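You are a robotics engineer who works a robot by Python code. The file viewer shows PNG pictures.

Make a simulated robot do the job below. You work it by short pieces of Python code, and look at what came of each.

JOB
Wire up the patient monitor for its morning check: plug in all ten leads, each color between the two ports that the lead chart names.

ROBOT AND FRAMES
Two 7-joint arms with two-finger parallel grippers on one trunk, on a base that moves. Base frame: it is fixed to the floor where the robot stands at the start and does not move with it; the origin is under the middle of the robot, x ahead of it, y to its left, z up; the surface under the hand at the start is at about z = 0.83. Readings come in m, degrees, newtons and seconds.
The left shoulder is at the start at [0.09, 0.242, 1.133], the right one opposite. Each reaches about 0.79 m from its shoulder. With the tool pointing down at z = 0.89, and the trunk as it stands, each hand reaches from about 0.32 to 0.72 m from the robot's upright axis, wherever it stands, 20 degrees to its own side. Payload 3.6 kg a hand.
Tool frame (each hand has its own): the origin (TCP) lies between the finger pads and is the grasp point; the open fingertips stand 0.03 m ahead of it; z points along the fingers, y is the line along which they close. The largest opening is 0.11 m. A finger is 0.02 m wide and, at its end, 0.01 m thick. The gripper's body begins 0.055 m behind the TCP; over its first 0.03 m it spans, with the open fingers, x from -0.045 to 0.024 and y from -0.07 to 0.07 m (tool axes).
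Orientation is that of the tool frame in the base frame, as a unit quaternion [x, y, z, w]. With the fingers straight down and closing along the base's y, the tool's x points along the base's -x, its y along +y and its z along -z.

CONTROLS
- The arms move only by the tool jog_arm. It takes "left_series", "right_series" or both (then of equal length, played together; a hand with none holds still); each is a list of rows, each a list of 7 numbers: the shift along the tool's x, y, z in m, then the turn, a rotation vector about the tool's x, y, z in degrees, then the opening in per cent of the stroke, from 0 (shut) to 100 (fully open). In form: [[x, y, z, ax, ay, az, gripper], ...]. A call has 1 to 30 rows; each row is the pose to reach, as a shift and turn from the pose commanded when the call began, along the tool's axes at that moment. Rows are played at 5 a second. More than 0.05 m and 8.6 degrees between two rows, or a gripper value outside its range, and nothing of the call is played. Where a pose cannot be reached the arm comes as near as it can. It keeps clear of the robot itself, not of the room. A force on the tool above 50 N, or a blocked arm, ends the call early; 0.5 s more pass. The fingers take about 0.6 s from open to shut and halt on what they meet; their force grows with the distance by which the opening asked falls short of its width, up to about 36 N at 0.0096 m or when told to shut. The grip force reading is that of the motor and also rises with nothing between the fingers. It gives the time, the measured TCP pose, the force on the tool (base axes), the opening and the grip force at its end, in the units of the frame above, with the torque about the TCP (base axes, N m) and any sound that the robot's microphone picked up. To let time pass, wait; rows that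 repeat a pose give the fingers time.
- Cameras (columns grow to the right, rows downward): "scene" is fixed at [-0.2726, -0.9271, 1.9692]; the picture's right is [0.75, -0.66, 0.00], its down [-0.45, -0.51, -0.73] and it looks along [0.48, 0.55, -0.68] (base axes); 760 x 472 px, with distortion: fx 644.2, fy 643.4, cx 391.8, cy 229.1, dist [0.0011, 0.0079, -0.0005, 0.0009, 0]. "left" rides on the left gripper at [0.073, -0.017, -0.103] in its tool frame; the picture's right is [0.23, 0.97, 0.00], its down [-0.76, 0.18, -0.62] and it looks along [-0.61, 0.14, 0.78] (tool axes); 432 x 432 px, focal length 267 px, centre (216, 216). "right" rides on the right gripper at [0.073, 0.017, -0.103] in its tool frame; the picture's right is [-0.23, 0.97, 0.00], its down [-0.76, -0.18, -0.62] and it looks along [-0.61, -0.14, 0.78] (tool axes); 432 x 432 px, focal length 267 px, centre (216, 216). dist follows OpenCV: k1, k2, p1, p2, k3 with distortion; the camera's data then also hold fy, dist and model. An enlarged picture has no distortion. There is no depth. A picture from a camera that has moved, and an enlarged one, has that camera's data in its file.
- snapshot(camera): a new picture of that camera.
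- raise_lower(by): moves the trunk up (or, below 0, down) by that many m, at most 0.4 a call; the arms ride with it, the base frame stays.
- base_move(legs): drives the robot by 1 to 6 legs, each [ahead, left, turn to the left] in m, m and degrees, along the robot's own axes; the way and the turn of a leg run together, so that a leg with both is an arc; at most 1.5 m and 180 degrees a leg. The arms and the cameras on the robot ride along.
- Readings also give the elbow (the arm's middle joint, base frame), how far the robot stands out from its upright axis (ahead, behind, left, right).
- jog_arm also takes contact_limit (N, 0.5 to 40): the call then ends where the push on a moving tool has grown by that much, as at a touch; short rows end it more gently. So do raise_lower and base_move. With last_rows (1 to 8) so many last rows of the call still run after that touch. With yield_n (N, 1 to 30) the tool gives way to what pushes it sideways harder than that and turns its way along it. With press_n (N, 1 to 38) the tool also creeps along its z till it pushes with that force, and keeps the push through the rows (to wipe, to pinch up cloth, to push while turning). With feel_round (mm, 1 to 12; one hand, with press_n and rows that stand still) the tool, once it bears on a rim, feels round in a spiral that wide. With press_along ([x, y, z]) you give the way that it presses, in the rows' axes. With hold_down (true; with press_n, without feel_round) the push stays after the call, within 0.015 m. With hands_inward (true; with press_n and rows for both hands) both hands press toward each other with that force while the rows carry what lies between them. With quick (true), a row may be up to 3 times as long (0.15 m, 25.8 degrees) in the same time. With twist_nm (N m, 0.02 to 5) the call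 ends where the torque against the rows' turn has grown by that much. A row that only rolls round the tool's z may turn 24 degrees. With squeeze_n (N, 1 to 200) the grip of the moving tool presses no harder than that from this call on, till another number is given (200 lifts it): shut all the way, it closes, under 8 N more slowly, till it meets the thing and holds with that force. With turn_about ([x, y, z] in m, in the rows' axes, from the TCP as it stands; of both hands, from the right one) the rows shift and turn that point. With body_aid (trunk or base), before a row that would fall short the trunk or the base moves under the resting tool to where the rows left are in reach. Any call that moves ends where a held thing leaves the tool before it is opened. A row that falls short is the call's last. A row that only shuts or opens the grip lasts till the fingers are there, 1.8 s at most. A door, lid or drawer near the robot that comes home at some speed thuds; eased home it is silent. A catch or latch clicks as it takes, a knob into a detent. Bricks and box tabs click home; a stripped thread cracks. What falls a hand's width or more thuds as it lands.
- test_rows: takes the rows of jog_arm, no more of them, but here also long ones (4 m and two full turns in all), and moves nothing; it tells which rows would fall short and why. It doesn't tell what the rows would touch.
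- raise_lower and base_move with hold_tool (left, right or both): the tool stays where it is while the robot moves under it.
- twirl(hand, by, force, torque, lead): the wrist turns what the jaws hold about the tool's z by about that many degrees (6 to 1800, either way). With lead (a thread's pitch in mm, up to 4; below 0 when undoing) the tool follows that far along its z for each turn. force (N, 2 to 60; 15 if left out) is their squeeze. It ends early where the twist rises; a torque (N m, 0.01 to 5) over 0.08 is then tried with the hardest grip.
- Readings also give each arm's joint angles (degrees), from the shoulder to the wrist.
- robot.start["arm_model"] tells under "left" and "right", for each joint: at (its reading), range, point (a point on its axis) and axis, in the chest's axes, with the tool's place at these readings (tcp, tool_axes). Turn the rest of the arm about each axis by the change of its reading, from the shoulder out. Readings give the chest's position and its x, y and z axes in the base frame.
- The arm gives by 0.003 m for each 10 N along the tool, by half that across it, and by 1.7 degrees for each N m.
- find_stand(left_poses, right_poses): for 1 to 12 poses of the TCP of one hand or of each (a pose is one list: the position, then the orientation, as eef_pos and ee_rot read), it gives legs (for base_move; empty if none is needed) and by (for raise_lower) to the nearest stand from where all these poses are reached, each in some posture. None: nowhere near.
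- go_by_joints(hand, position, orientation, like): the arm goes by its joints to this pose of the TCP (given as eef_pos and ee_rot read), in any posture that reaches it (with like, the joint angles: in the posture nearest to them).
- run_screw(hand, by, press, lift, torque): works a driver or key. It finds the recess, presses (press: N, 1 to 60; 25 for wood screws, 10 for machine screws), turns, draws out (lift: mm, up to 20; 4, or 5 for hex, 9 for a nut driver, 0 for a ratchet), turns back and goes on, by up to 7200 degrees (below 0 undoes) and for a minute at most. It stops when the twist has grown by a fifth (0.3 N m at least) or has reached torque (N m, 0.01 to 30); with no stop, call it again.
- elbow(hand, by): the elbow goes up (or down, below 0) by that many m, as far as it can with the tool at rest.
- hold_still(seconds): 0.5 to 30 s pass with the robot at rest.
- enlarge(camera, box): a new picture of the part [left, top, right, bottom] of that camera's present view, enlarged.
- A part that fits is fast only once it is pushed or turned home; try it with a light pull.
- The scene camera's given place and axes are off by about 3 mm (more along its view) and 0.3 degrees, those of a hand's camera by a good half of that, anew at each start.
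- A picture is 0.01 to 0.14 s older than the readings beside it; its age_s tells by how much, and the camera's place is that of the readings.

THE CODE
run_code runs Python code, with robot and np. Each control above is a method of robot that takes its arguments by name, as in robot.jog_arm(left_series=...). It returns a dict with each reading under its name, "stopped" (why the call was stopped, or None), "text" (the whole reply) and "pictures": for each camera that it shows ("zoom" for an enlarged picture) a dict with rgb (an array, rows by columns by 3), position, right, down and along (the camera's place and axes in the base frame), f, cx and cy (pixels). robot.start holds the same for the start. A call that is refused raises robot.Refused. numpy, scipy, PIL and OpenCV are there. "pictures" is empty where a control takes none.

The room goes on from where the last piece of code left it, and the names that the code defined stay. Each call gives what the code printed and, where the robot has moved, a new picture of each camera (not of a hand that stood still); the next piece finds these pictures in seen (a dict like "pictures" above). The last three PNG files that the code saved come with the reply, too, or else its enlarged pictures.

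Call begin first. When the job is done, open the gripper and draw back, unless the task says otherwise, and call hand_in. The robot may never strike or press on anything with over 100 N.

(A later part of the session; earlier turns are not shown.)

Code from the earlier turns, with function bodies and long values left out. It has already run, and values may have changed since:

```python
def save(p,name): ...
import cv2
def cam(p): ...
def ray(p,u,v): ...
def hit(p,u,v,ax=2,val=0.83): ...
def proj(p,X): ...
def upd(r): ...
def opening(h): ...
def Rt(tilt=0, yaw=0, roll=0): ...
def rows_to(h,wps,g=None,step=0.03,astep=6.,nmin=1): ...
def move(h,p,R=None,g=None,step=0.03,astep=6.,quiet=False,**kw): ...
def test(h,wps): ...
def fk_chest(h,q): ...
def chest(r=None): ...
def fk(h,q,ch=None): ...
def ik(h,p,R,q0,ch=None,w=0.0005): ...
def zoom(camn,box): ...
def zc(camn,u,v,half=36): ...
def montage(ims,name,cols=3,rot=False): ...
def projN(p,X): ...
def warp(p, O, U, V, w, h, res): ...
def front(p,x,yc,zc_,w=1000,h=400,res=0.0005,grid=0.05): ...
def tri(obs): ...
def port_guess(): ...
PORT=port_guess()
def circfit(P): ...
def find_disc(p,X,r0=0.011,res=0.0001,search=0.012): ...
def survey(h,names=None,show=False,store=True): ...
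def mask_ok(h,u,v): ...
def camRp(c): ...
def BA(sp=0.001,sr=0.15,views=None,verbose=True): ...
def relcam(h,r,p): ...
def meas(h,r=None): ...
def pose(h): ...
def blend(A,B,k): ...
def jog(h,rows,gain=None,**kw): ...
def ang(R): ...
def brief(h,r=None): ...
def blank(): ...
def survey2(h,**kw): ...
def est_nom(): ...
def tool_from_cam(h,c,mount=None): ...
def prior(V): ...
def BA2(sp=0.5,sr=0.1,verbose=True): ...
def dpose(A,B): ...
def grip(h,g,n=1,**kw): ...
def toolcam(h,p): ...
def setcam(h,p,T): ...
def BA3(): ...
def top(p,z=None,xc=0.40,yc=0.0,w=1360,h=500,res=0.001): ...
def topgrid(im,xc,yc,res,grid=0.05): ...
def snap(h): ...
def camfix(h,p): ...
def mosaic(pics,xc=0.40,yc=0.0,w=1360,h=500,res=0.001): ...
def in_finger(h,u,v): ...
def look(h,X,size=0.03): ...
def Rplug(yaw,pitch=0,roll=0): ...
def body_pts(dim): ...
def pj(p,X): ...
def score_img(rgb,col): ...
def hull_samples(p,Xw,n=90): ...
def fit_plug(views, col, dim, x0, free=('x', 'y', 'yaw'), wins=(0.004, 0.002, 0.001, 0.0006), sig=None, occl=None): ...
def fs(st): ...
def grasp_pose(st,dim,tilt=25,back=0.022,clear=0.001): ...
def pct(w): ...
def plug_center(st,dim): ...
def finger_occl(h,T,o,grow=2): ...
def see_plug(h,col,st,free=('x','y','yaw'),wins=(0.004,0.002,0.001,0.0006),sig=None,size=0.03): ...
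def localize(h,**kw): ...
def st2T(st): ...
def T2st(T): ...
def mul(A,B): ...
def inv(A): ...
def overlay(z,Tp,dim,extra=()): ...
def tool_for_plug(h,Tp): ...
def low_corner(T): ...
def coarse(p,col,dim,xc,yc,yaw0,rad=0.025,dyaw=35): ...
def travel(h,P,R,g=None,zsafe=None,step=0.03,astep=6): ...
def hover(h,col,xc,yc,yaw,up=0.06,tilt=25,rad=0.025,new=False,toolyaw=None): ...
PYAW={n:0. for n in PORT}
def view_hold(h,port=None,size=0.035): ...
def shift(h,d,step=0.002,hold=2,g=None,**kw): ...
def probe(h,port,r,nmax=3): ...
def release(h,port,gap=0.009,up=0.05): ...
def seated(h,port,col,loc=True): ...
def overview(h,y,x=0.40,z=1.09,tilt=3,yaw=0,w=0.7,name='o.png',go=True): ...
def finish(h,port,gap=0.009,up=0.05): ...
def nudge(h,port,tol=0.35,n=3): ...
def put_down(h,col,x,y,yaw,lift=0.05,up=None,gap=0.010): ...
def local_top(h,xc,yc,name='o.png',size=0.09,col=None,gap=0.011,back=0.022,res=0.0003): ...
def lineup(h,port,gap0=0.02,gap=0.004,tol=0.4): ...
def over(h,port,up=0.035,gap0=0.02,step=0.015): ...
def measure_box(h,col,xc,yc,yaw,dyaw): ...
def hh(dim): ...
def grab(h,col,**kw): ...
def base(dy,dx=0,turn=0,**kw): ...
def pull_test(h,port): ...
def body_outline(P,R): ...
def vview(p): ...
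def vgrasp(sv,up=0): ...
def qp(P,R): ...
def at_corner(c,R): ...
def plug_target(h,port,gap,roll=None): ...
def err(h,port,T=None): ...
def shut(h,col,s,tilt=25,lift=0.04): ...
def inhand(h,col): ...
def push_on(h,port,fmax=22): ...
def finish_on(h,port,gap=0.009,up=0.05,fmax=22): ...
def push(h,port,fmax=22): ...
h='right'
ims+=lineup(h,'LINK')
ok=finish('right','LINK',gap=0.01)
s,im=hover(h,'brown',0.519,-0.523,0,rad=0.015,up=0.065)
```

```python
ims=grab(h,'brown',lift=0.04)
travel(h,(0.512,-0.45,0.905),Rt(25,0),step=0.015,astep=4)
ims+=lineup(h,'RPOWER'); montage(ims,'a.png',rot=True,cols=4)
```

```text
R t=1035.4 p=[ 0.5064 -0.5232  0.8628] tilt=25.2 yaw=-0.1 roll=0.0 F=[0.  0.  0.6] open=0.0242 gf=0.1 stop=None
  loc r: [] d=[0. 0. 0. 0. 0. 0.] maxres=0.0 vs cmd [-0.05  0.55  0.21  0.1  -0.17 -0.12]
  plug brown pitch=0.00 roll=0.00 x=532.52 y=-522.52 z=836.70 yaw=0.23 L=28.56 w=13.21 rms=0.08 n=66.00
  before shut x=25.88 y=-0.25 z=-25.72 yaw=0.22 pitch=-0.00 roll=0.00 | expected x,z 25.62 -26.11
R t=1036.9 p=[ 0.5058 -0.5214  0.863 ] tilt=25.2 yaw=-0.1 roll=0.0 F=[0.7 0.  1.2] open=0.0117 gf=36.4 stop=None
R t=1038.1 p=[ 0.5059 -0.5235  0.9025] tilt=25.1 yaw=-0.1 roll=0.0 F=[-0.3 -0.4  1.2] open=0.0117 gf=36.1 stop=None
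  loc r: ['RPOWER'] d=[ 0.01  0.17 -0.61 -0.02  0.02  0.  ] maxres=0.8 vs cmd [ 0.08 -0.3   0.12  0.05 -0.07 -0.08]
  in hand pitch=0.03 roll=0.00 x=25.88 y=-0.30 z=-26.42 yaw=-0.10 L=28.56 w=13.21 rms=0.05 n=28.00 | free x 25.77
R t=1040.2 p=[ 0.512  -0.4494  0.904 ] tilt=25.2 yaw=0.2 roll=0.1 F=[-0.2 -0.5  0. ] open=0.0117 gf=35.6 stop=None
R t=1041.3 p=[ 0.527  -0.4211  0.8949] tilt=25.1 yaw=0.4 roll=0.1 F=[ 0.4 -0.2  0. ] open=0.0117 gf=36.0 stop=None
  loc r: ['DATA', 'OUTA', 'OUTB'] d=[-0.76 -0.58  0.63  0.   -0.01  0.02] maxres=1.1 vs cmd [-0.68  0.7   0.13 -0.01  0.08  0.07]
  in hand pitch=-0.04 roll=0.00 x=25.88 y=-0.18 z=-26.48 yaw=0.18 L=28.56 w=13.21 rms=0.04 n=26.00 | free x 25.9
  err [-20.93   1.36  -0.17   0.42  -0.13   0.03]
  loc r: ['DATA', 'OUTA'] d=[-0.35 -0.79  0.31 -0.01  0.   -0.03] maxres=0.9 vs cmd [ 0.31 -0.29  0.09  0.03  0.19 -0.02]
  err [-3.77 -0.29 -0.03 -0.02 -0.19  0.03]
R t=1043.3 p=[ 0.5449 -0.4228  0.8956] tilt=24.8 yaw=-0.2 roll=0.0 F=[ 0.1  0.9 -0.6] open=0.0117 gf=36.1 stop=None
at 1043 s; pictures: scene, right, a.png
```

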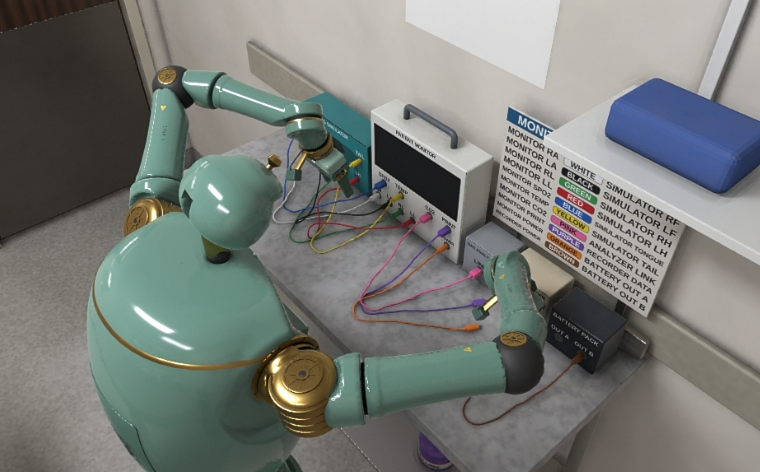

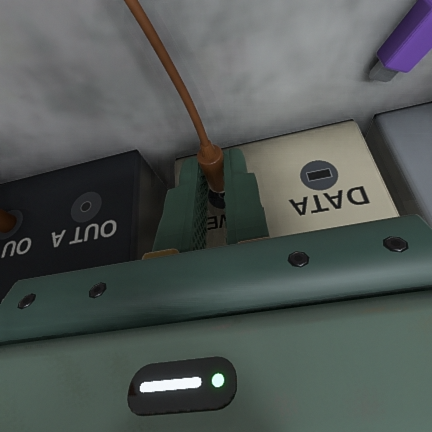

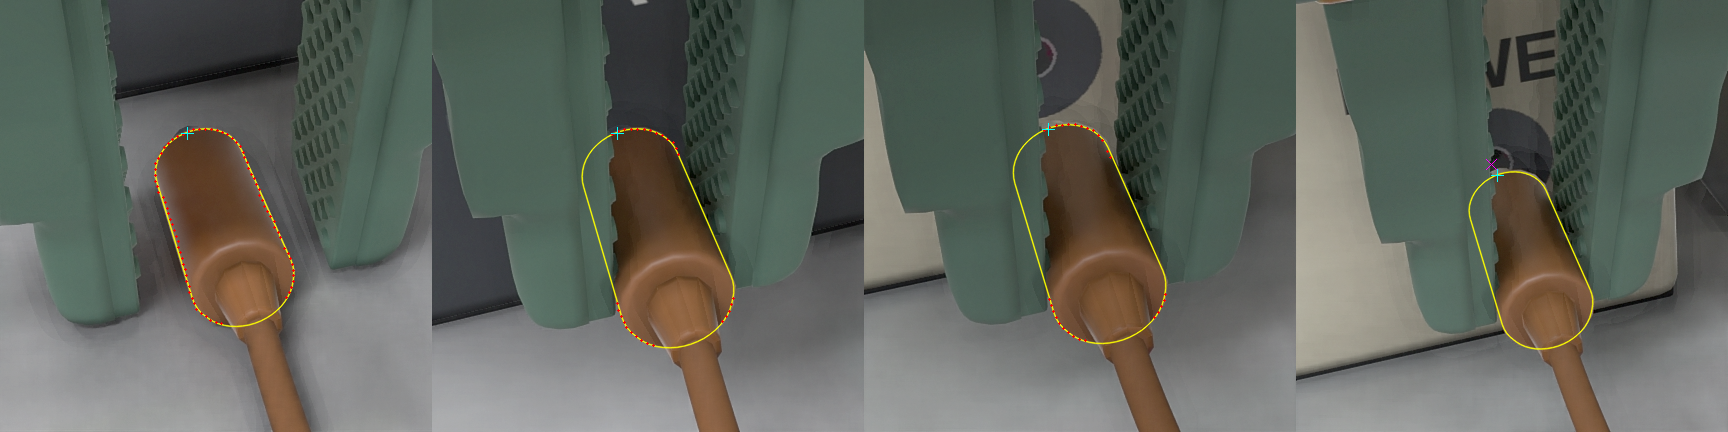

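```python
ok=finish('right','RPOWER'); print(ok)
```

```text
F [-3.3, 1.8, -0.8] cmd 4.0 true [ 2.29  0.14 -0.07  0.11 -0.39  0.07] 2 None
  F [-5.7, 1.3, -0.8] cmd 6.0 true [ 3.61  0.18 -0.04  0.09 -0.4   0.04] 2 None
  F [-7.6, 2.3, -0.3] cmd 8.0 true [ 4.48  0.18 -0.06  0.08 -0.59  0.06] 2 None
  F [-10.3, 0.6, -0.3] cmd 10.0 true [ 5.36  0.17 -0.09  0.04 -0.8   0.1 ] 2 None
  F [-8.6, 1.0, -0.6] cmd 12.0 true [ 7.58  0.1   0.21  0.06 -0.74  0.02] 2 None
  > heard: snap
  F [-8.8, 0.8, -1.2] cmd 14.0 true [ 9.5   0.09  0.19  0.04 -0.73  0.  ] 2 None
  F [-12.0, 0.0, -0.1] cmd 16.0 true [ 9.98  0.1   0.13  0.03 -0.92 -0.03] 2 None
  F [-17.1, -1.5, 0.2] cmd 18.0 true [10.01  0.11  0.04 -0.01 -1.17 -0.04] 2 None
depth 10.01 F 17.1 snap True
  F [2.7, -1.0, -1.4] cmd 10.31 true [10.01  0.1   0.16 -0.03 -0.12 -0.08] 2 None
  F [7.9, -1.6, -3.5] cmd 8.31 true [10.06  0.14  0.16 -0.05  0.16 -0.11] 2 None
  F [-5.9, 0.7, -0.3] cmd 14.81 true [10.01  0.11  0.09  0.05 -0.59  0.05] 2 None
  F [1.6, 0.0, -2.9] cmd 10.81 true [10.07  0.13  0.1  -0.03 -0.28 -0.07] 2 None
pull ok True
R t=1057.6 p=[ 0.5582 -0.4225  0.8966] tilt=24.7 yaw=-0.2 roll=-0.1 F=[0.5 0.6 0.1] open=0.0216 gf=0.1 stop=None
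R t=1059.7 p=[ 0.5365 -0.4227  0.9479] tilt=24.7 yaw=-0.2 roll=-0.1 F=[ 0.5  1.2 -0.6] open=0.0216 gf=0.0 stop=None
  loc r: ['DATA', 'OUTA', 'RPOWER', 'OUTB'] d=[ 0.05  0.41 -0.04 -0.04  0.02  0.12] maxres=3.0 vs cmd [-1.83  0.49  1.73 -0.07  0.11  0.07]
  seated RPOWER brown front-port mm [ 1.41 -0.07  0.  ] pitch=1.52 roll=0.00 x=584.67 y=-423.02 z=869.18 yaw=0.07 L=28.56 w=13.21 rms=0.06 n=73.00
True
at 1060 s; pictures: scene, right, a.png
```

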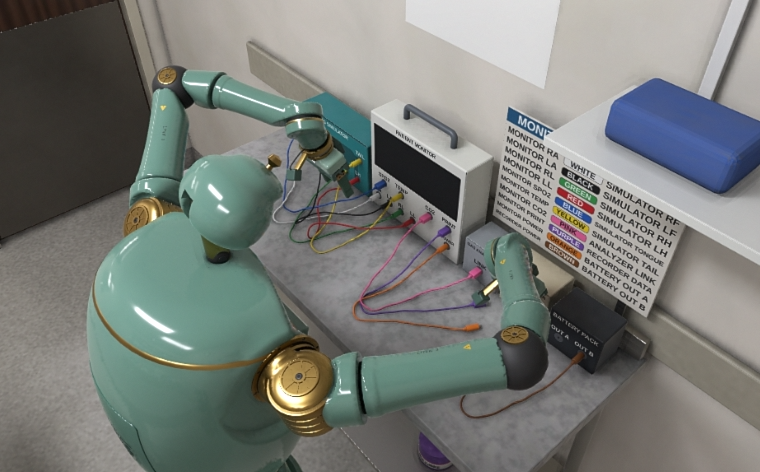

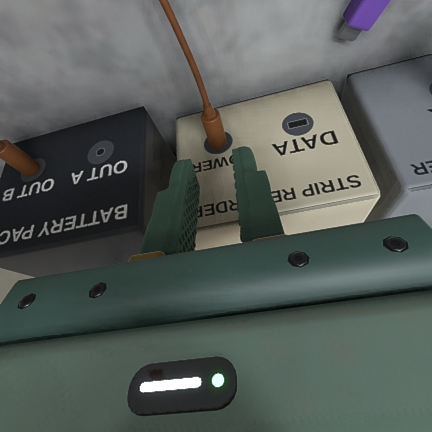

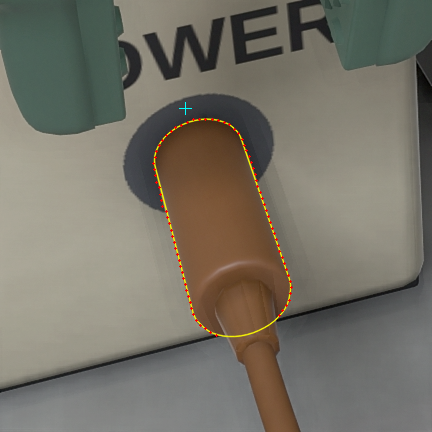

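```python
s,im=hover(h,'orange',0.466,-0.352,-28,rad=0.025,up=0.07)
montage([im],'a.png',rot=True)
local_top(h,0.47,-0.36,size=0.09,col='orange')
```

```text
R t=1062.3 p=[ 0.4573 -0.3467  0.93  ] tilt=25.3 yaw=-28.0 roll=0.0 F=[-0.9 -1.2 -0.8] open=0.0268 gf=0.0 stop=None
  loc r: ['LINK', 'RPOWER'] d=[ 0.47  0.21 -0.32  0.03  0.    0.01] maxres=0.3 vs cmd [ 1.9   0.33 -1.45 -0.08 -0.28  0.03]
  plug orange pitch=0.00 roll=0.00 x=479.58 y=-360.89 z=836.47 yaw=-25.85 L=28.41 w=13.54 rms=0.08 n=63.00
at 1063 s; pictures: scene, right, a.png, o.png
```

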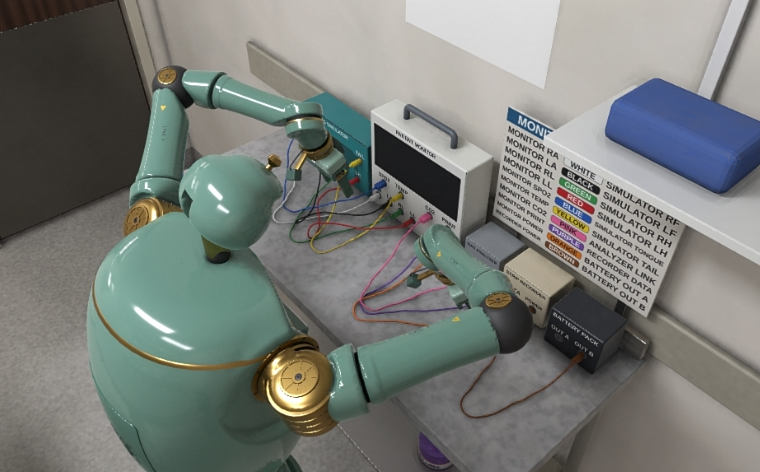

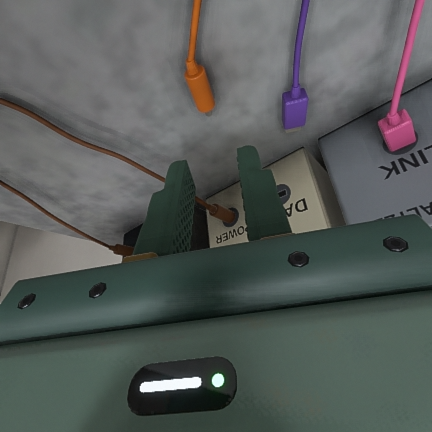

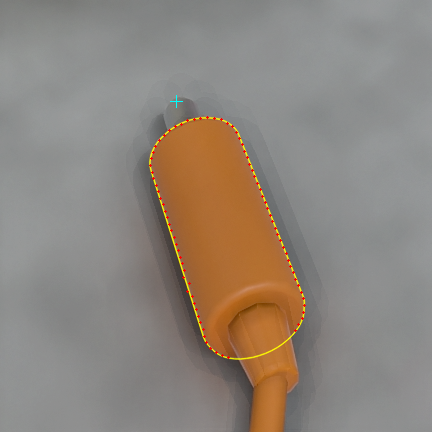

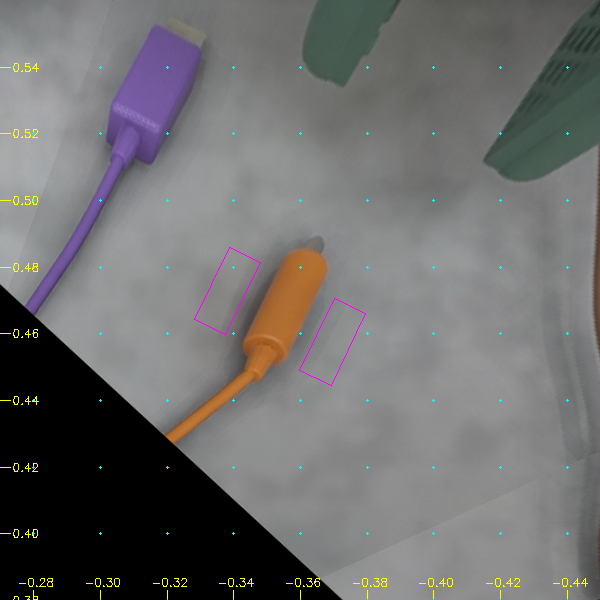

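```python
ims=grab(h,'orange',lift=0.05)
r=move(h,(0.475,-0.42,0.945),Rt(25,-15),step=0.012,astep=4,contact_limit=6)
r=move(h,(0.495,-0.508,0.935),Rt(25,0),step=0.012,astep=4,contact_limit=6)
montage(ims,'a.png',rot=True,cols=4)
z=zoom('scene',[320,190,660,472]); montage([z['rgb']],'b.png')
```

```text
R t=1065.6 p=[ 0.4556 -0.3504  0.8621] tilt=24.9 yaw=-26.1 roll=-0.0 F=[-0.3 -0.5 -0.1] open=0.0238 gf=0.0 stop=None
  loc r: [] d=[0. 0. 0. 0. 0. 0.] maxres=0.0 vs cmd [-0.2  -0.66  0.52  0.01  0.12 -0.22]
  plug orange pitch=0.00 roll=0.00 x=479.68 y=-360.53 z=836.01 yaw=-25.62 L=28.41 w=13.54 rms=0.07 n=66.00
  before shut x=25.55 y=0.37 z=-26.40 yaw=0.23 pitch=-0.00 roll=-0.00 | expected x,z 25.62 -25.94
R t=1067.1 p=[ 0.4564 -0.3501  0.8634] tilt=24.9 yaw=-26.1 roll=-0.0 F=[ 0.3 -0.9  0. ] open=0.0122 gf=35.9 stop=None
R t=1068.5 p=[ 0.4564 -0.3499  0.9129] tilt=25.0 yaw=-26.0 roll=0.1 F=[ 0.1 -0.1  0.8] open=0.0122 gf=36.3 stop=None
  loc r: ['DATA', 'LINK'] d=[ 0.71 -0.16 -0.39 -0.02  0.01 -0.  ] maxres=2.1 vs cmd [ 1.2  -0.13  0.2  -0.07  0.13 -0.12]
  in hand pitch=-0.30 roll=0.00 x=25.45 y=-0.26 z=-26.97 yaw=0.06 L=28.41 w=13.54 rms=0.06 n=32.00 | free x 25.6
R t=1072.7 p=[ 0.4737 -0.4198  0.9448] tilt=25.0 yaw=-15.1 roll=-0.2 F=[-0.5 -0.4 -0.3] open=0.0122 gf=36.2 stop=None
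R t=1076.8 p=[ 0.4943 -0.5086  0.9357] tilt=25.0 yaw=-0.2 roll=0.2 F=[ 0.1  0.8 -0.9] open=0.0122 gf=36.0 stop=None
at 1077 s; pictures: scene, right, a.png, b.png
```

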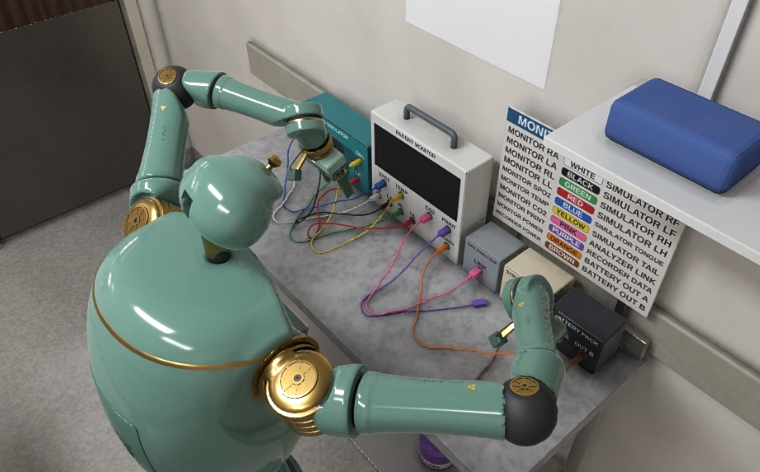

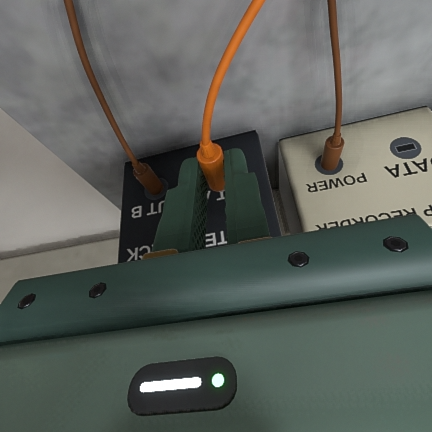

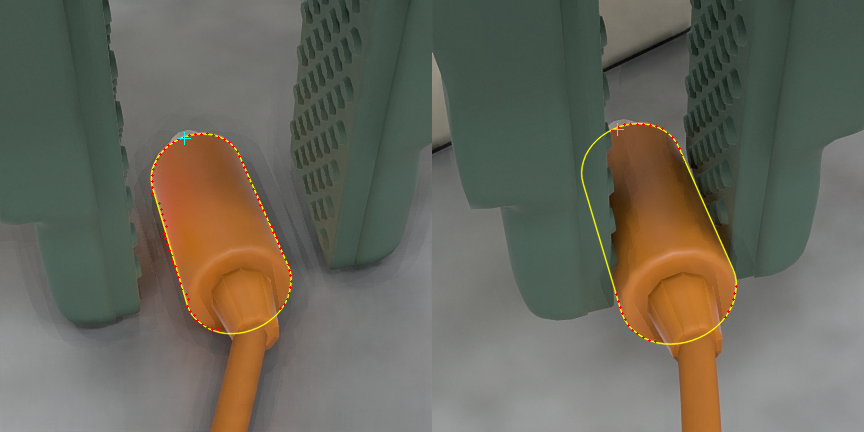

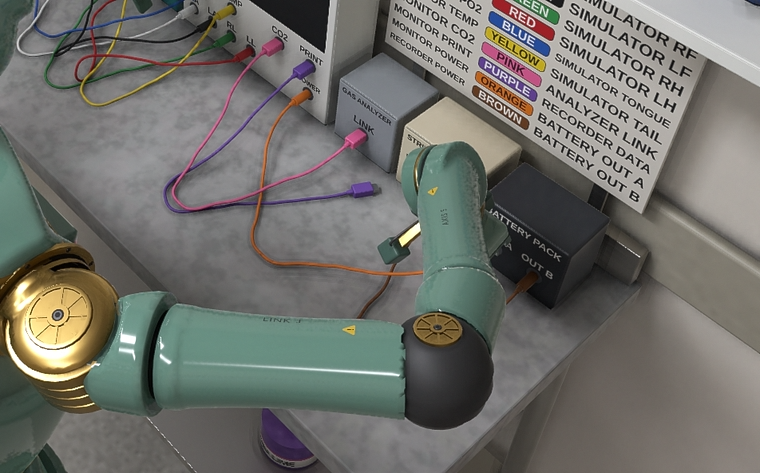

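```python
ims=lineup(h,'OUTA')
ims.append(look(h,PORT['OUTA'],0.012)['rgb'])
z=look(h,PORT['OUTA'],0.012); a=(255*(np.asarray(z['rgb'])/255.)**0.6).astype(np.uint8).copy()
th=np.linspace(0,2*np.pi,40); Rw=Rplug(PYAW['OUTA'])
for rad in (0.0032,0.0098):
    for t in th:
        u,v=proj(z,PORT['OUTA']+Rw@np.array([0,np.cos(t),np.sin(t)])*rad); cv2.circle(a,(int(round(u)),int(round(v))),1,(255,0,255),-1)
montage(ims[:2]+[a],'a.png',rot=True,cols=3)
```

```text
R t=1077.9 p=[ 0.5099 -0.5121  0.8949] tilt=25.3 yaw=1.5 roll=0.4 F=[ 0.4 -0.3  0. ] open=0.0122 gf=36.1 stop=None
  loc r: ['RPOWER'] d=[ 0.1  -0.08  0.13  0.   -0.   -0.01] maxres=0.1 vs cmd [-0.06 -0.11 -0.48  0.28  0.03  0.08]
  in hand pitch=0.30 roll=0.00 x=25.45 y=-0.30 z=-26.75 yaw=-0.10 L=28.41 w=13.54 rms=0.05 n=31.00 | free x 25.3
  err [-20.37   0.13  -0.37  -0.03   0.57   0.37]
  loc r: ['OUTB', 'RPOWER'] d=[-1.92 -0.72  0.92 -0.1   0.01  0.06] maxres=1.4 vs cmd [-1.86 -0.6   0.66 -0.19 -0.3   0.03]
  err [-5.73 -0.63  0.84  0.03  0.3  -0.2 ]
  loc r: ['OUTB', 'RPOWER'] d=[-1.31 -0.6   0.66 -0.09  0.01  0.05] maxres=1.4 vs cmd [-0.23  0.04 -0.1   0.03  0.02  0.09]
  err [-5.97 -0.07  0.14  0.11  0.28 -0.17]
R t=1080.9 p=[ 0.5273 -0.5121  0.8949] tilt=25.1 yaw=1.5 roll=-0.1 F=[ 0.1 -0.7 -0.2] open=0.0122 gf=36.1 stop=None
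at 1081 s; pictures: scene, right, a.png
```

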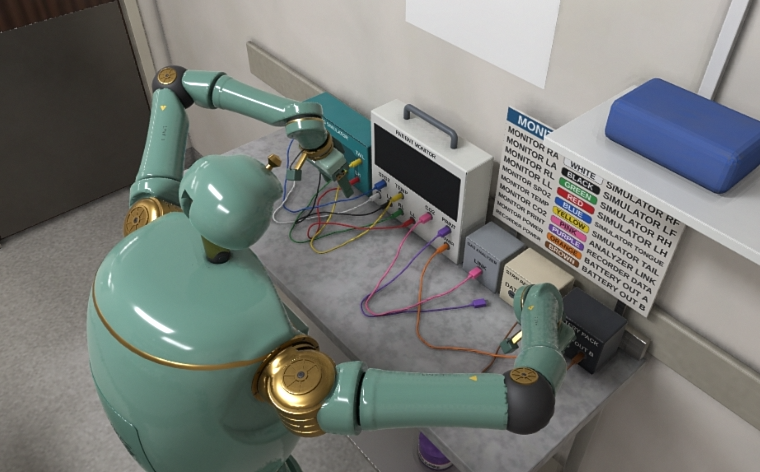

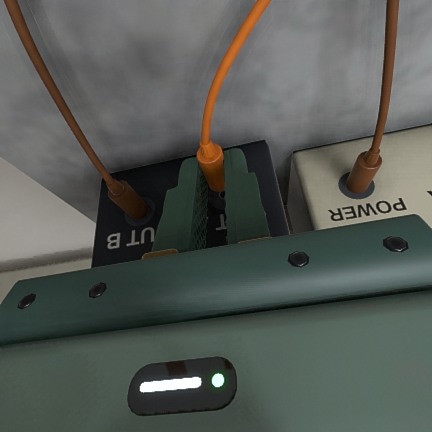

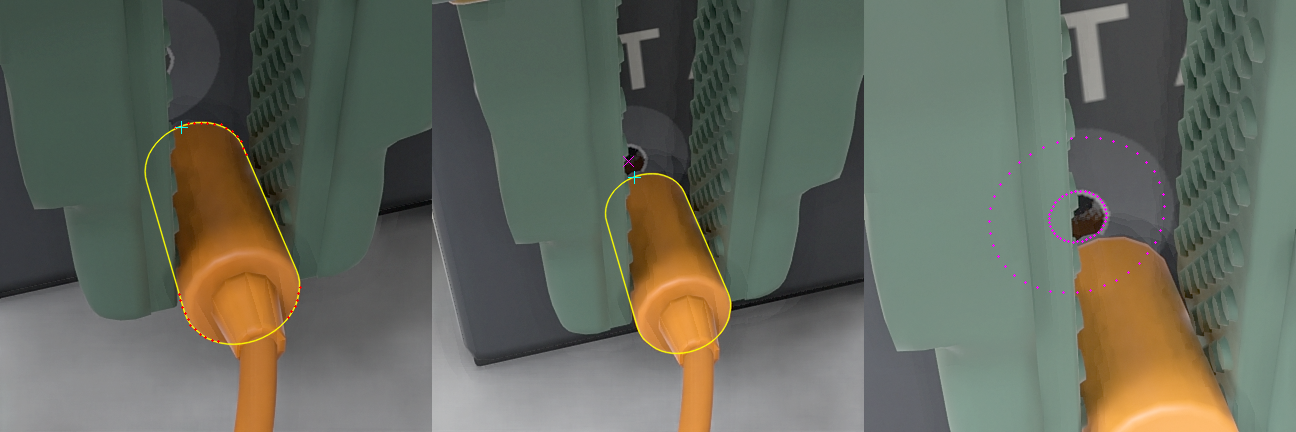

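```python
ok=finish('right','OUTA'); print(ok)
```

```text
F [-5.9, 0.8, 1.8] cmd 4.0 true [ 2.32  0.62  0.44  0.11  0.06 -0.08] 2 None
  F [-8.1, 1.3, 1.8] cmd 6.0 true [ 3.33  0.65  0.38  0.07 -0.11 -0.11] 2 None
  F [-9.6, -0.4, 2.3] cmd 8.0 true [ 4.02  0.71  0.47  0.12 -0.34 -0.22] 2 None
  F [-8.7, 0.7, 2.6] cmd 10.0 true [ 6.53  0.66  0.41  0.2  -0.37 -0.43] 2 None
  > heard: snap
  F [-9.0, 0.5, 2.2] cmd 12.0 true [ 8.55  0.67  0.43  0.16 -0.46 -0.37] 2 None
  F [-12.4, 1.5, 1.8] cmd 14.0 true [ 8.55  0.72  0.45  0.01 -0.63 -0.39] 2 None
depth 8.55 F 12.359871115937677 snap True
  F [-3.5, 0.9, 1.4] cmd 8.85 true [ 8.59  0.7   0.45  0.19 -0.23 -0.43] 2 None
  F [3.8, 2.1, 1.6] cmd 6.85 true [ 8.48  0.72  0.54  0.24  0.48 -0.4 ] 2 None
  F [-11.3, 1.3, 2.3] cmd 13.35 true [ 8.59  0.63  0.41  0.25 -0.57 -0.24] 2 None
  F [-3.5, 1.8, 1.7] cmd 9.35 true [ 8.56  0.69  0.46  0.18 -0.16 -0.39] 2 None
pull ok True
R t=1093.7 p=[ 0.5416 -0.511   0.896 ] tilt=24.5 yaw=1.6 roll=-0.2 F=[ 0.1 -1.  -0.2] open=0.0222 gf=0.0 stop=None
R t=1095.7 p=[ 0.5203 -0.5133  0.9461] tilt=24.5 yaw=1.5 roll=-0.3 F=[0.3 0.3 1.1] open=0.0222 gf=0.1 stop=None
  loc r: ['OUTA', 'OUTB', 'RPOWER'] d=[-0.92 -0.33  0.61 -0.09  0.03  0.23] maxres=1.9 vs cmd [-0.06 -0.98  0.63 -0.22  0.53  0.15]
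  seated OUTA orange front-port mm [0.5  0.45 0.  ] pitch=2.09 roll=0.00 x=566.67 y=-510.86 z=868.85 yaw=1.36 L=28.41 w=13.54 rms=0.14 n=58.00
True
at 1096 s; pictures: scene, right, a.png
```

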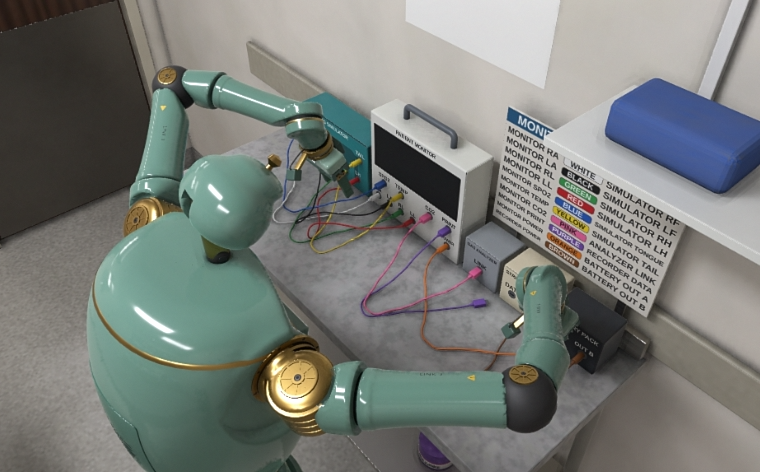

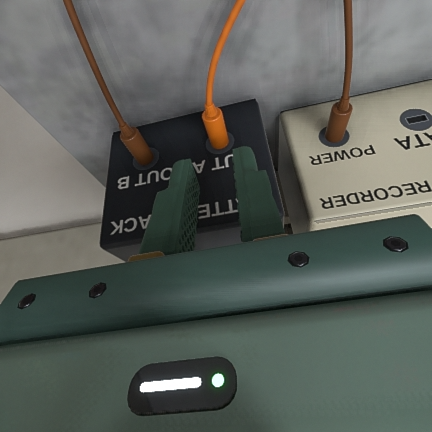

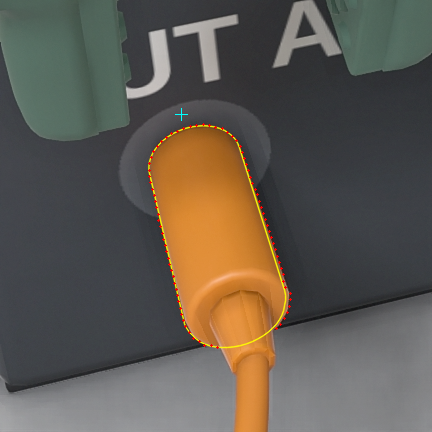

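```python
travel(h,(0.49,-0.45,0.97),Rt(25,0),g=27)
base(0.10)
s,im=hover(h,'purple',0.531,-0.316,-27,rad=0.02,up=0.07)
montage([im],'a.png',rot=True)
local_top(h,0.52,-0.316,size=0.08,col='purple',back=0.0215)
```

```text
R t=1097.2 p=[ 0.4929 -0.4493  0.9707] tilt=25.5 yaw=-0.1 roll=0.1 F=[ 1.1 -0.3  0.3] open=0.0300 gf=0.1 stop=None
base [-0.0953, -0.0972, 0.2] None
R t=1099.5 p=[ 0.4921 -0.3492  0.9693] tilt=25.3 yaw=-0.1 roll=0.2 F=[-0.3  0.1  0.6] open=0.0300 gf=0.1 stop=None
L t=1099.5 p=[0.3815 0.117  1.0804] tilt=20.0 yaw=-0.2 roll=0.0 F=[ 0.3  0.3 -0.7] open=0.0661 gf=0.2 stop=None
R t=1100.9 p=[ 0.5206 -0.3102  0.9314] tilt=25.3 yaw=-27.2 roll=-0.1 F=[-0.5 -0.6 -0.3] open=0.0300 gf=0.0 stop=None
  loc r: ['DATA', 'LINK'] d=[-0.53 -0.09 -0.56  0.    0.03  0.01] maxres=2.5 vs cmd [-0.35  0.68 -1.02 -0.09 -0.16  0.03]
  plug purple pitch=0.00 roll=0.00 x=543.12 y=-322.21 z=835.60 yaw=-28.56 L=27.50 w=16.50 h=12.70 rms=0.10 n=71.00
at 1101 s; pictures: scene, right, left, a.png, o.png
```

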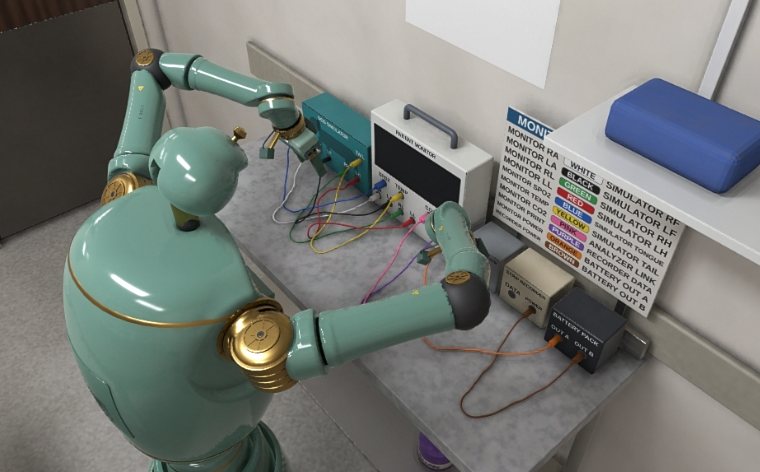

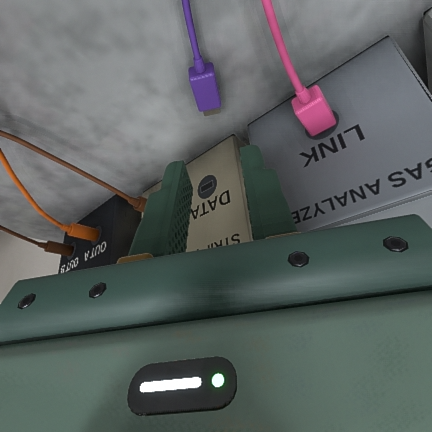

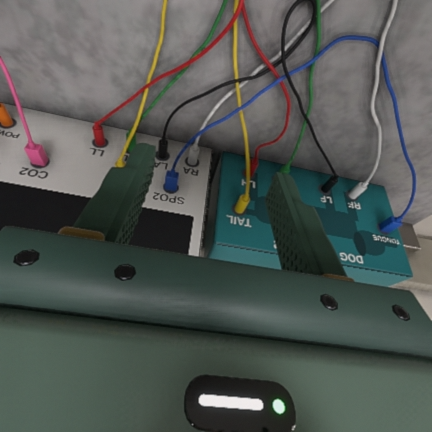

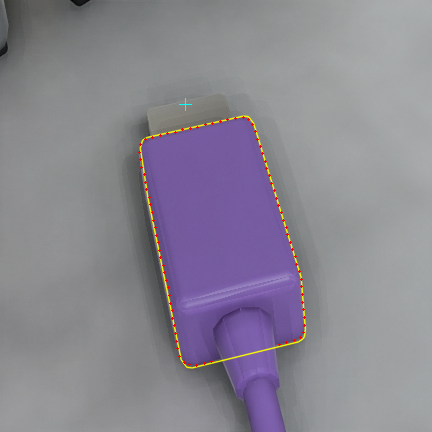

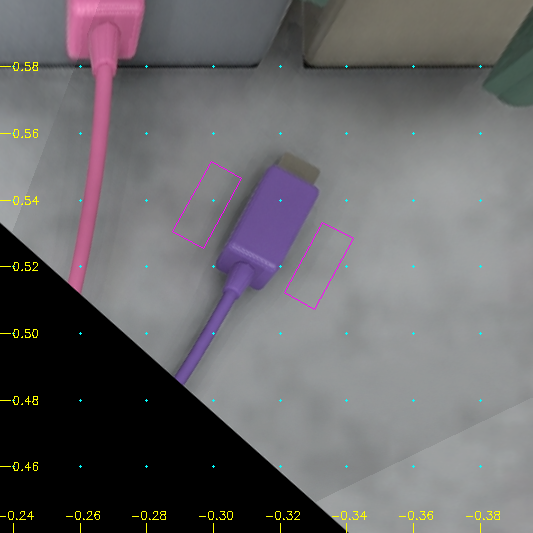

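```python
ims=grab(h,'purple',back=0.0215,lift=0.035)
ims+=lineup(h,'DATA'); montage(ims,'a.png',rot=True,cols=4)
```

```text
R t=1104.2 p=[ 0.5208 -0.311   0.8632] tilt=24.6 yaw=-28.5 roll=0.1 F=[ 0.6 -0.6 -0.5] open=0.0269 gf=0.0 stop=None
  loc r: [] d=[0. 0. 0. 0. 0. 0.] maxres=0.0 vs cmd [-0.22 -0.75  1.18  0.19  0.35  0.03]
  plug purple pitch=0.00 roll=0.00 x=543.96 y=-321.24 z=834.48 yaw=-27.31 L=27.50 w=16.50 h=12.70 rms=0.09 n=71.00
  before shut x=25.39 y=1.25 z=-27.94 yaw=1.25 pitch=-0.00 roll=0.00 | expected x,z 25.12 -26.82
R t=1105.7 p=[ 0.5217 -0.3115  0.8631] tilt=24.5 yaw=-28.5 roll=0.0 F=[-0.2 -0.9 -0.3] open=0.0159 gf=36.3 stop=None
R t=1106.9 p=[ 0.5212 -0.3116  0.8974] tilt=24.5 yaw=-28.5 roll=0.0 F=[ 0.6 -0.3 -0.2] open=0.0159 gf=35.6 stop=None
  loc r: ['DATA', 'LINK'] d=[-0.29 -0.34  0.31 -0.05 -0.    0.03] maxres=2.5 vs cmd [-0.2  -0.96  0.39  0.1   0.23  0.11]
  in hand pitch=-0.31 roll=0.00 x=24.79 y=-0.31 z=-27.20 yaw=-0.05 L=27.50 w=16.50 h=12.70 rms=0.05 n=33.00 | free x 24.77
R t=1109.6 p=[ 0.5293 -0.3632  0.8954] tilt=25.4 yaw=-0.5 roll=-0.3 F=[ 0.   0.3 -0.2] open=0.0159 gf=35.9 stop=None
  loc r: ['LINK', 'OUTA'] d=[ 0.47  0.11  0.2  -0.06 -0.    0.06] maxres=0.5 vs cmd [ 0.36  0.58  0.29 -0.13  0.04 -0.34]
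  in hand pitch=-0.21 roll=0.00 x=24.79 y=-0.30 z=-27.19 yaw=-0.06 L=27.50 w=16.50 h=12.70 rms=0.06 n=30.00 | free x 22.97
  err [-19.51   0.05   0.26  -0.49   0.08  -0.21]
  loc r: ['RPOWER', 'LINK'] d=[ 0.39 -0.59 -0.22  0.04 -0.   -0.05] maxres=0.4 vs cmd [-1.22 -0.14  0.56  0.26 -0.35  0.44]
  err [-5.05  0.24  0.77  0.43  0.35  0.26]
  loc r: ['RPOWER', 'LINK'] d=[-0.67  0.31 -0.22  0.03  0.01  0.  ] maxres=0.4 vs cmd [ 0.59  0.18 -0.16  0.02  0.    0.01]
  err [-4.47  0.27  0.07  0.44  0.34  0.28]
R t=1112.9 p=[ 0.5446 -0.3633  0.8952] tilt=25.5 yaw=0.5 roll=0.2 F=[-0.9  0.5 -0.8] open=0.0159 gf=36.5 stop=None
at 1113 s; pictures: scene, right, a.png
```

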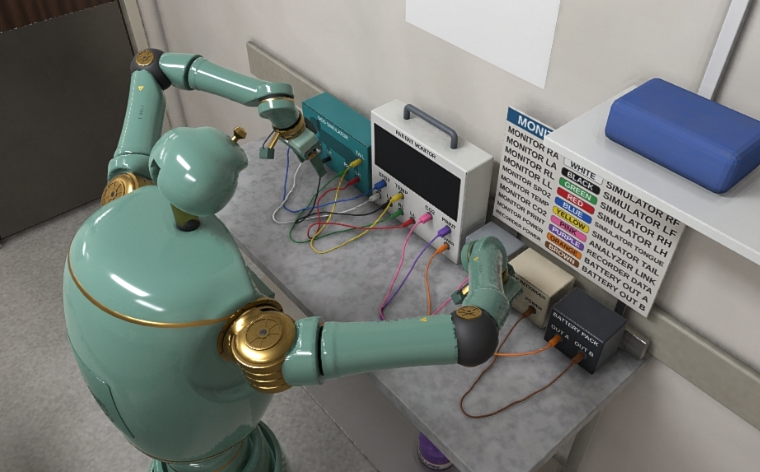

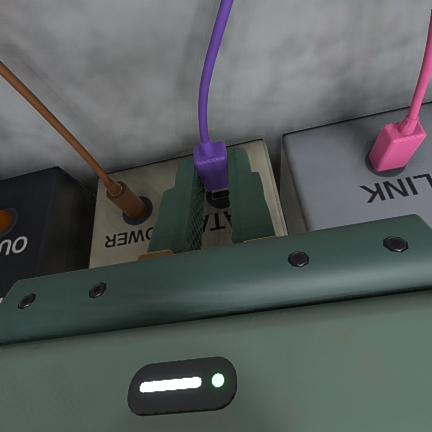

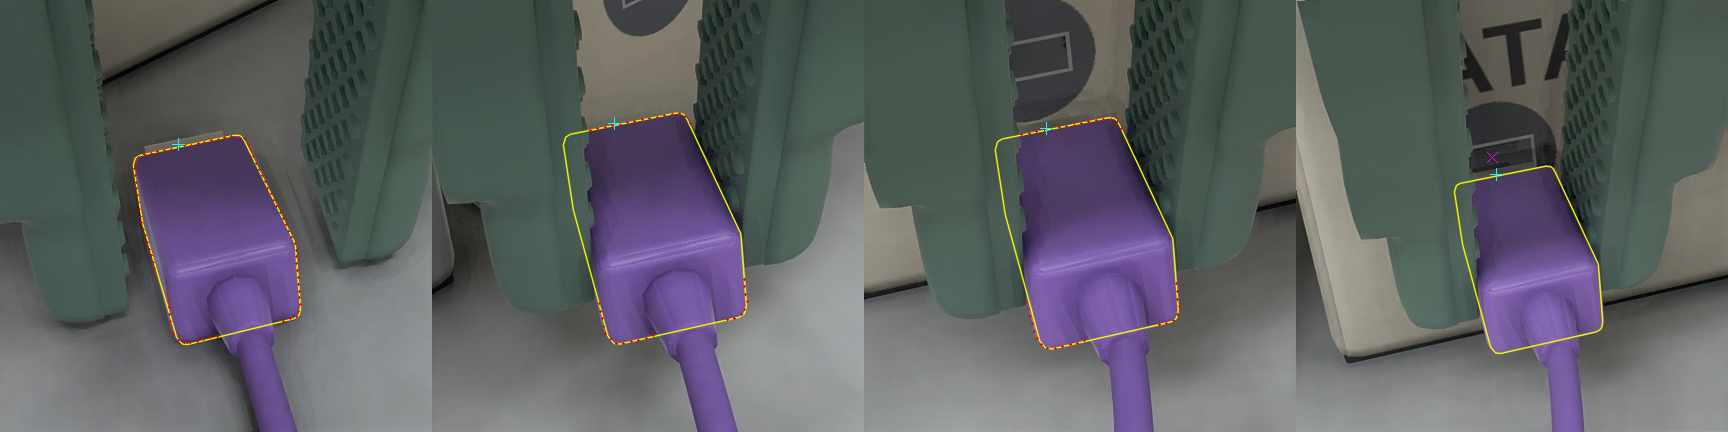

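```python
ok=finish('right','DATA',gap=0.01); print(ok)
```

```text
F [-2.4, -0.2, -0.8] cmd 4.0 true [ 2.61  0.05 -0.23  0.44  0.09  0.26] 2 None
  F [-5.2, 0.7, -0.8] cmd 6.0 true [ 3.62  0.01 -0.21  0.35 -0.03  0.3 ] 2 None
  F [-7.8, -0.4, -0.5] cmd 8.0 true [ 4.73 -0.   -0.23  0.26 -0.26  0.24] 2 None
  F [-9.6, -0.5, 0.3] cmd 10.0 true [ 5.63 -0.01 -0.22  0.31 -0.28  0.2 ] 2 None
  > heard: snap
  F [-9.5, -1.1, 0.6] cmd 12.0 true [ 8.55 -0.03 -0.21  0.34 -0.11  0.21] 2 None
  F [-10.6, -0.5, 1.2] cmd 14.0 true [10.04 -0.03 -0.18  0.31 -0.18  0.23] 2 None
  F [-13.7, -0.3, 2.2] cmd 16.0 true [10.13 -0.02 -0.22  0.37 -0.43  0.32] 2 None
depth 10.13 F 13.7 snap True
  F [-2.2, -1.1, 0.9] cmd 10.43 true [10.13 -0.03 -0.15  0.53  0.22  0.24] 2 None
  F [4.2, -1.3, 0.4] cmd 8.43 true [10.05 -0.01 -0.1   0.41  0.69  0.21] 2 None
  F [-10.8, -1.7, 3.6] cmd 14.93 true [10.06 -0.01 -0.21  0.26 -0.28  0.24] 2 None
  F [-0.6, 0.6, 0.7] cmd 10.93 true [10.09 -0.03 -0.15  0.46  0.31  0.22] 2 None
pull ok True
R t=1125.9 p=[ 0.5594 -0.363   0.8946] tilt=25.5 yaw=0.6 roll=0.1 F=[0.1 0.7 0.7] open=0.0267 gf=0.1 stop=None
R t=1128.0 p=[ 0.5391 -0.3634  0.9451] tilt=25.5 yaw=0.6 roll=0.1 F=[-0.1  0.3 -0.8] open=0.0267 gf=0.0 stop=None
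  loc r: ['DATA', 'RPOWER', 'LINK', 'OUTA'] d=[-0.07 -0.16 -0.31 -0.03  0.03 -0.11] maxres=2.6 vs cmd [ 0.66 -0.23 -0.68 -0.19  0.1   0.03]
  seated DATA purple front-port mm [-0.45  0.07  0.  ] pitch=-0.35 roll=0.00 x=582.69 y=-362.85 z=869.33 yaw=0.27 L=27.50 w=16.50 h=12.70 rms=0.08 n=66.00
True
at 1128 s; pictures: scene, right, a.png
```

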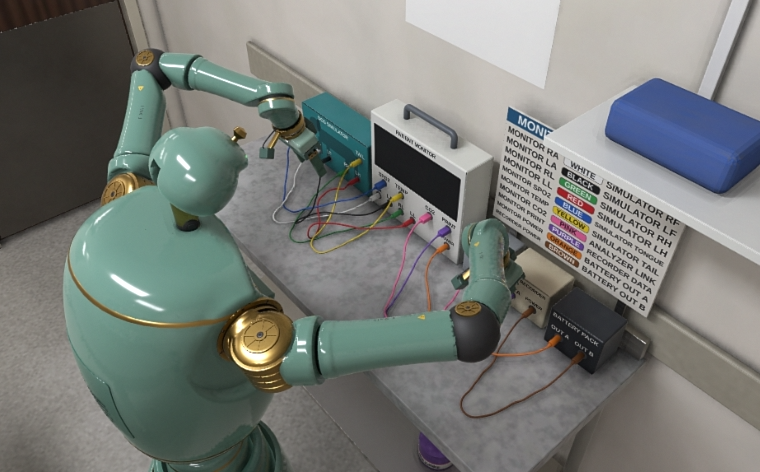

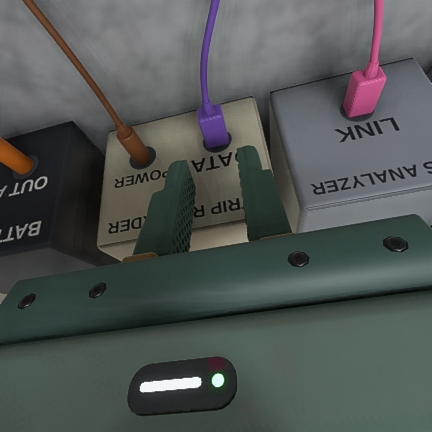

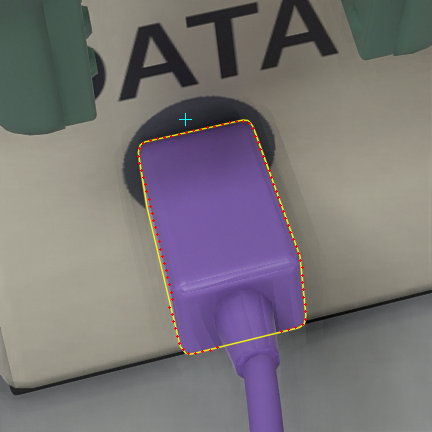

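```python
COLS=dict(RA='white',RF='white',LA='black',LF='black',RL='green',RH='green',LL='red',LH='red',SPO2='blue',TONGUE='blue',TEMP='yellow',TAIL='yellow',CO2='pink',LINK='pink',PRINT='purple',DATA='purple',POWER='orange',OUTA='orange',RPOWER='brown',OUTB='brown')
h='right'; ims=[]
def chk(h,P,ports):
    travel(h,P,Rt(25,0),g=25); localize(h); out=[]
    for pt in ports:
        a=np.ascontiguousarray(seated(h,pt,COLS[pt],loc=False)[::-1,::-1]); cv2.putText(a,pt,(8,420),0,1.0,(255,255,0),2); out.append(cv2.resize(a,(330,330),interpolation=cv2.INTER_AREA))
    return out
ims+=chk(h,(0.51,-0.54,0.97),['OUTB','OUTA'])
ims+=chk(h,(0.525,-0.39,0.97),['RPOWER','DATA'])
ims+=chk(h,(0.525,-0.28,0.98),['LINK'])
travel(h,(0.525,-0.25,1.01),Rt(25,0))
ims+=chk(h,(0.525,-0.12,1.01),['POWER','PRINT','CO2'])
montage(ims,'a.png',cols=4)
```

```text
R t=1130.8 p=[ 0.5091 -0.5381  0.9703] tilt=25.2 yaw=-0.4 roll=-0.0 F=[-0.7 -0.7 -0.5] open=0.0267 gf=0.2 stop=None
  loc r: ['OUTA', 'OUTB', 'RPOWER'] d=[-0.42 -0.17  0.81 -0.04  0.01  0.24] maxres=2.2 vs cmd [-1.57  0.61  1.07 -0.08 -0.13  0.04]
  seated OUTB brown front-port mm [0.9  0.11 0.  ] pitch=2.70 roll=0.00 x=568.54 y=-571.30 z=868.83 yaw=3.30 L=28.56 w=13.21 rms=0.15 n=55.00
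  seated OUTA orange front-port mm [0.55 0.44 0.  ] pitch=2.44 roll=0.00 x=566.72 y=-510.86 z=868.85 yaw=1.19 L=28.41 w=13.54 rms=0.09 n=53.00
R t=1132.9 p=[ 0.5258 -0.3911  0.9708] tilt=24.8 yaw=-0.3 roll=0.2 F=[-0.4 -0.5  0. ] open=0.0267 gf=0.1 stop=None
  loc r: ['DATA', 'RPOWER', 'LINK', 'OUTA', 'OUTB'] d=[ 0.01  0.56 -0.17 -0.14  0.03 -0.03] maxres=3.4 vs cmd [ 1.16 -0.11 -0.19  0.06  0.15 -0.25]
  seated RPOWER brown front-port mm [ 1.39 -0.11  0.  ] pitch=1.56 roll=0.00 x=584.64 y=-423.07 z=869.18 yaw=0.48 L=28.56 w=13.21 rms=0.04 n=77.00
  seated DATA purple front-port mm [-0.44  0.06  0.  ] pitch=-0.74 roll=0.00 x=582.69 y=-362.86 z=869.33 yaw=0.32 L=27.50 w=16.50 h=12.70 rms=0.05 n=78.00
R t=1134.7 p=[ 0.5237 -0.2802  0.9789] tilt=24.7 yaw=0.2 roll=0.2 F=[0.4 0.1 0.6] open=0.0267 gf=0.0 stop=None
  loc r: ['PRINT', 'LINK', 'DATA', 'POWER', 'RPOWER'] d=[ 0.43 -0.56 -0.13 -0.08 -0.1  -0.01] maxres=2.1 vs cmd [ 0.13 -0.01 -0.66  0.21  0.03  0.15]
  seated LINK pink front-port mm [-0.13  0.55  0.  ] pitch=0.13 roll=0.00 x=583.24 y=-262.30 z=869.28 yaw=-0.13 L=27.50 w=16.70 h=12.60 rms=0.13 n=66.00
R t=1136.1 p=[ 0.5235 -0.2516  1.0102] tilt=25.2 yaw=0.3 roll=-0.1 F=[ 0.2  0.  -0.7] open=0.0267 gf=0.1 stop=None
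R t=1137.6 p=[ 0.5247 -0.1208  1.0099] tilt=24.8 yaw=0.1 roll=-0.4 F=[-0.2 -0.6  0.3] open=0.0267 gf=0.0 stop=None
  loc r: ['CO2', 'TEMP', 'POWER', 'LL', 'RL'] d=[-0.31 -0.46  0.21 -0.07 -0.02  0.05] maxres=0.7 vs cmd [-0.34  1.    0.38 -0.15 -0.15  0.17]
  seated POWER orange front-port mm [0.75 0.13 0.  ] pitch=3.17 roll=0.00 x=584.34 y=-152.52 z=869.22 yaw=0.79 L=28.41 w=13.54 rms=0.06 n=81.00
  seated PRINT purple front-port mm [-0.16  0.47  0.  ] pitch=1.11 roll=0.00 x=583.14 y=-152.05 z=924.65 yaw=0.58 L=27.50 w=16.50 h=12.70 rms=0.06 n=72.00
  seated CO2 pink front-port mm [-0.11  0.51  0.  ] pitch=1.05 roll=0.00 x=583.32 y=-86.91 z=924.63 yaw=0.64 L=27.50 w=16.70 h=12.60 rms=0.07 n=79.00
at 1138 s; pictures: scene, right, a.png
```

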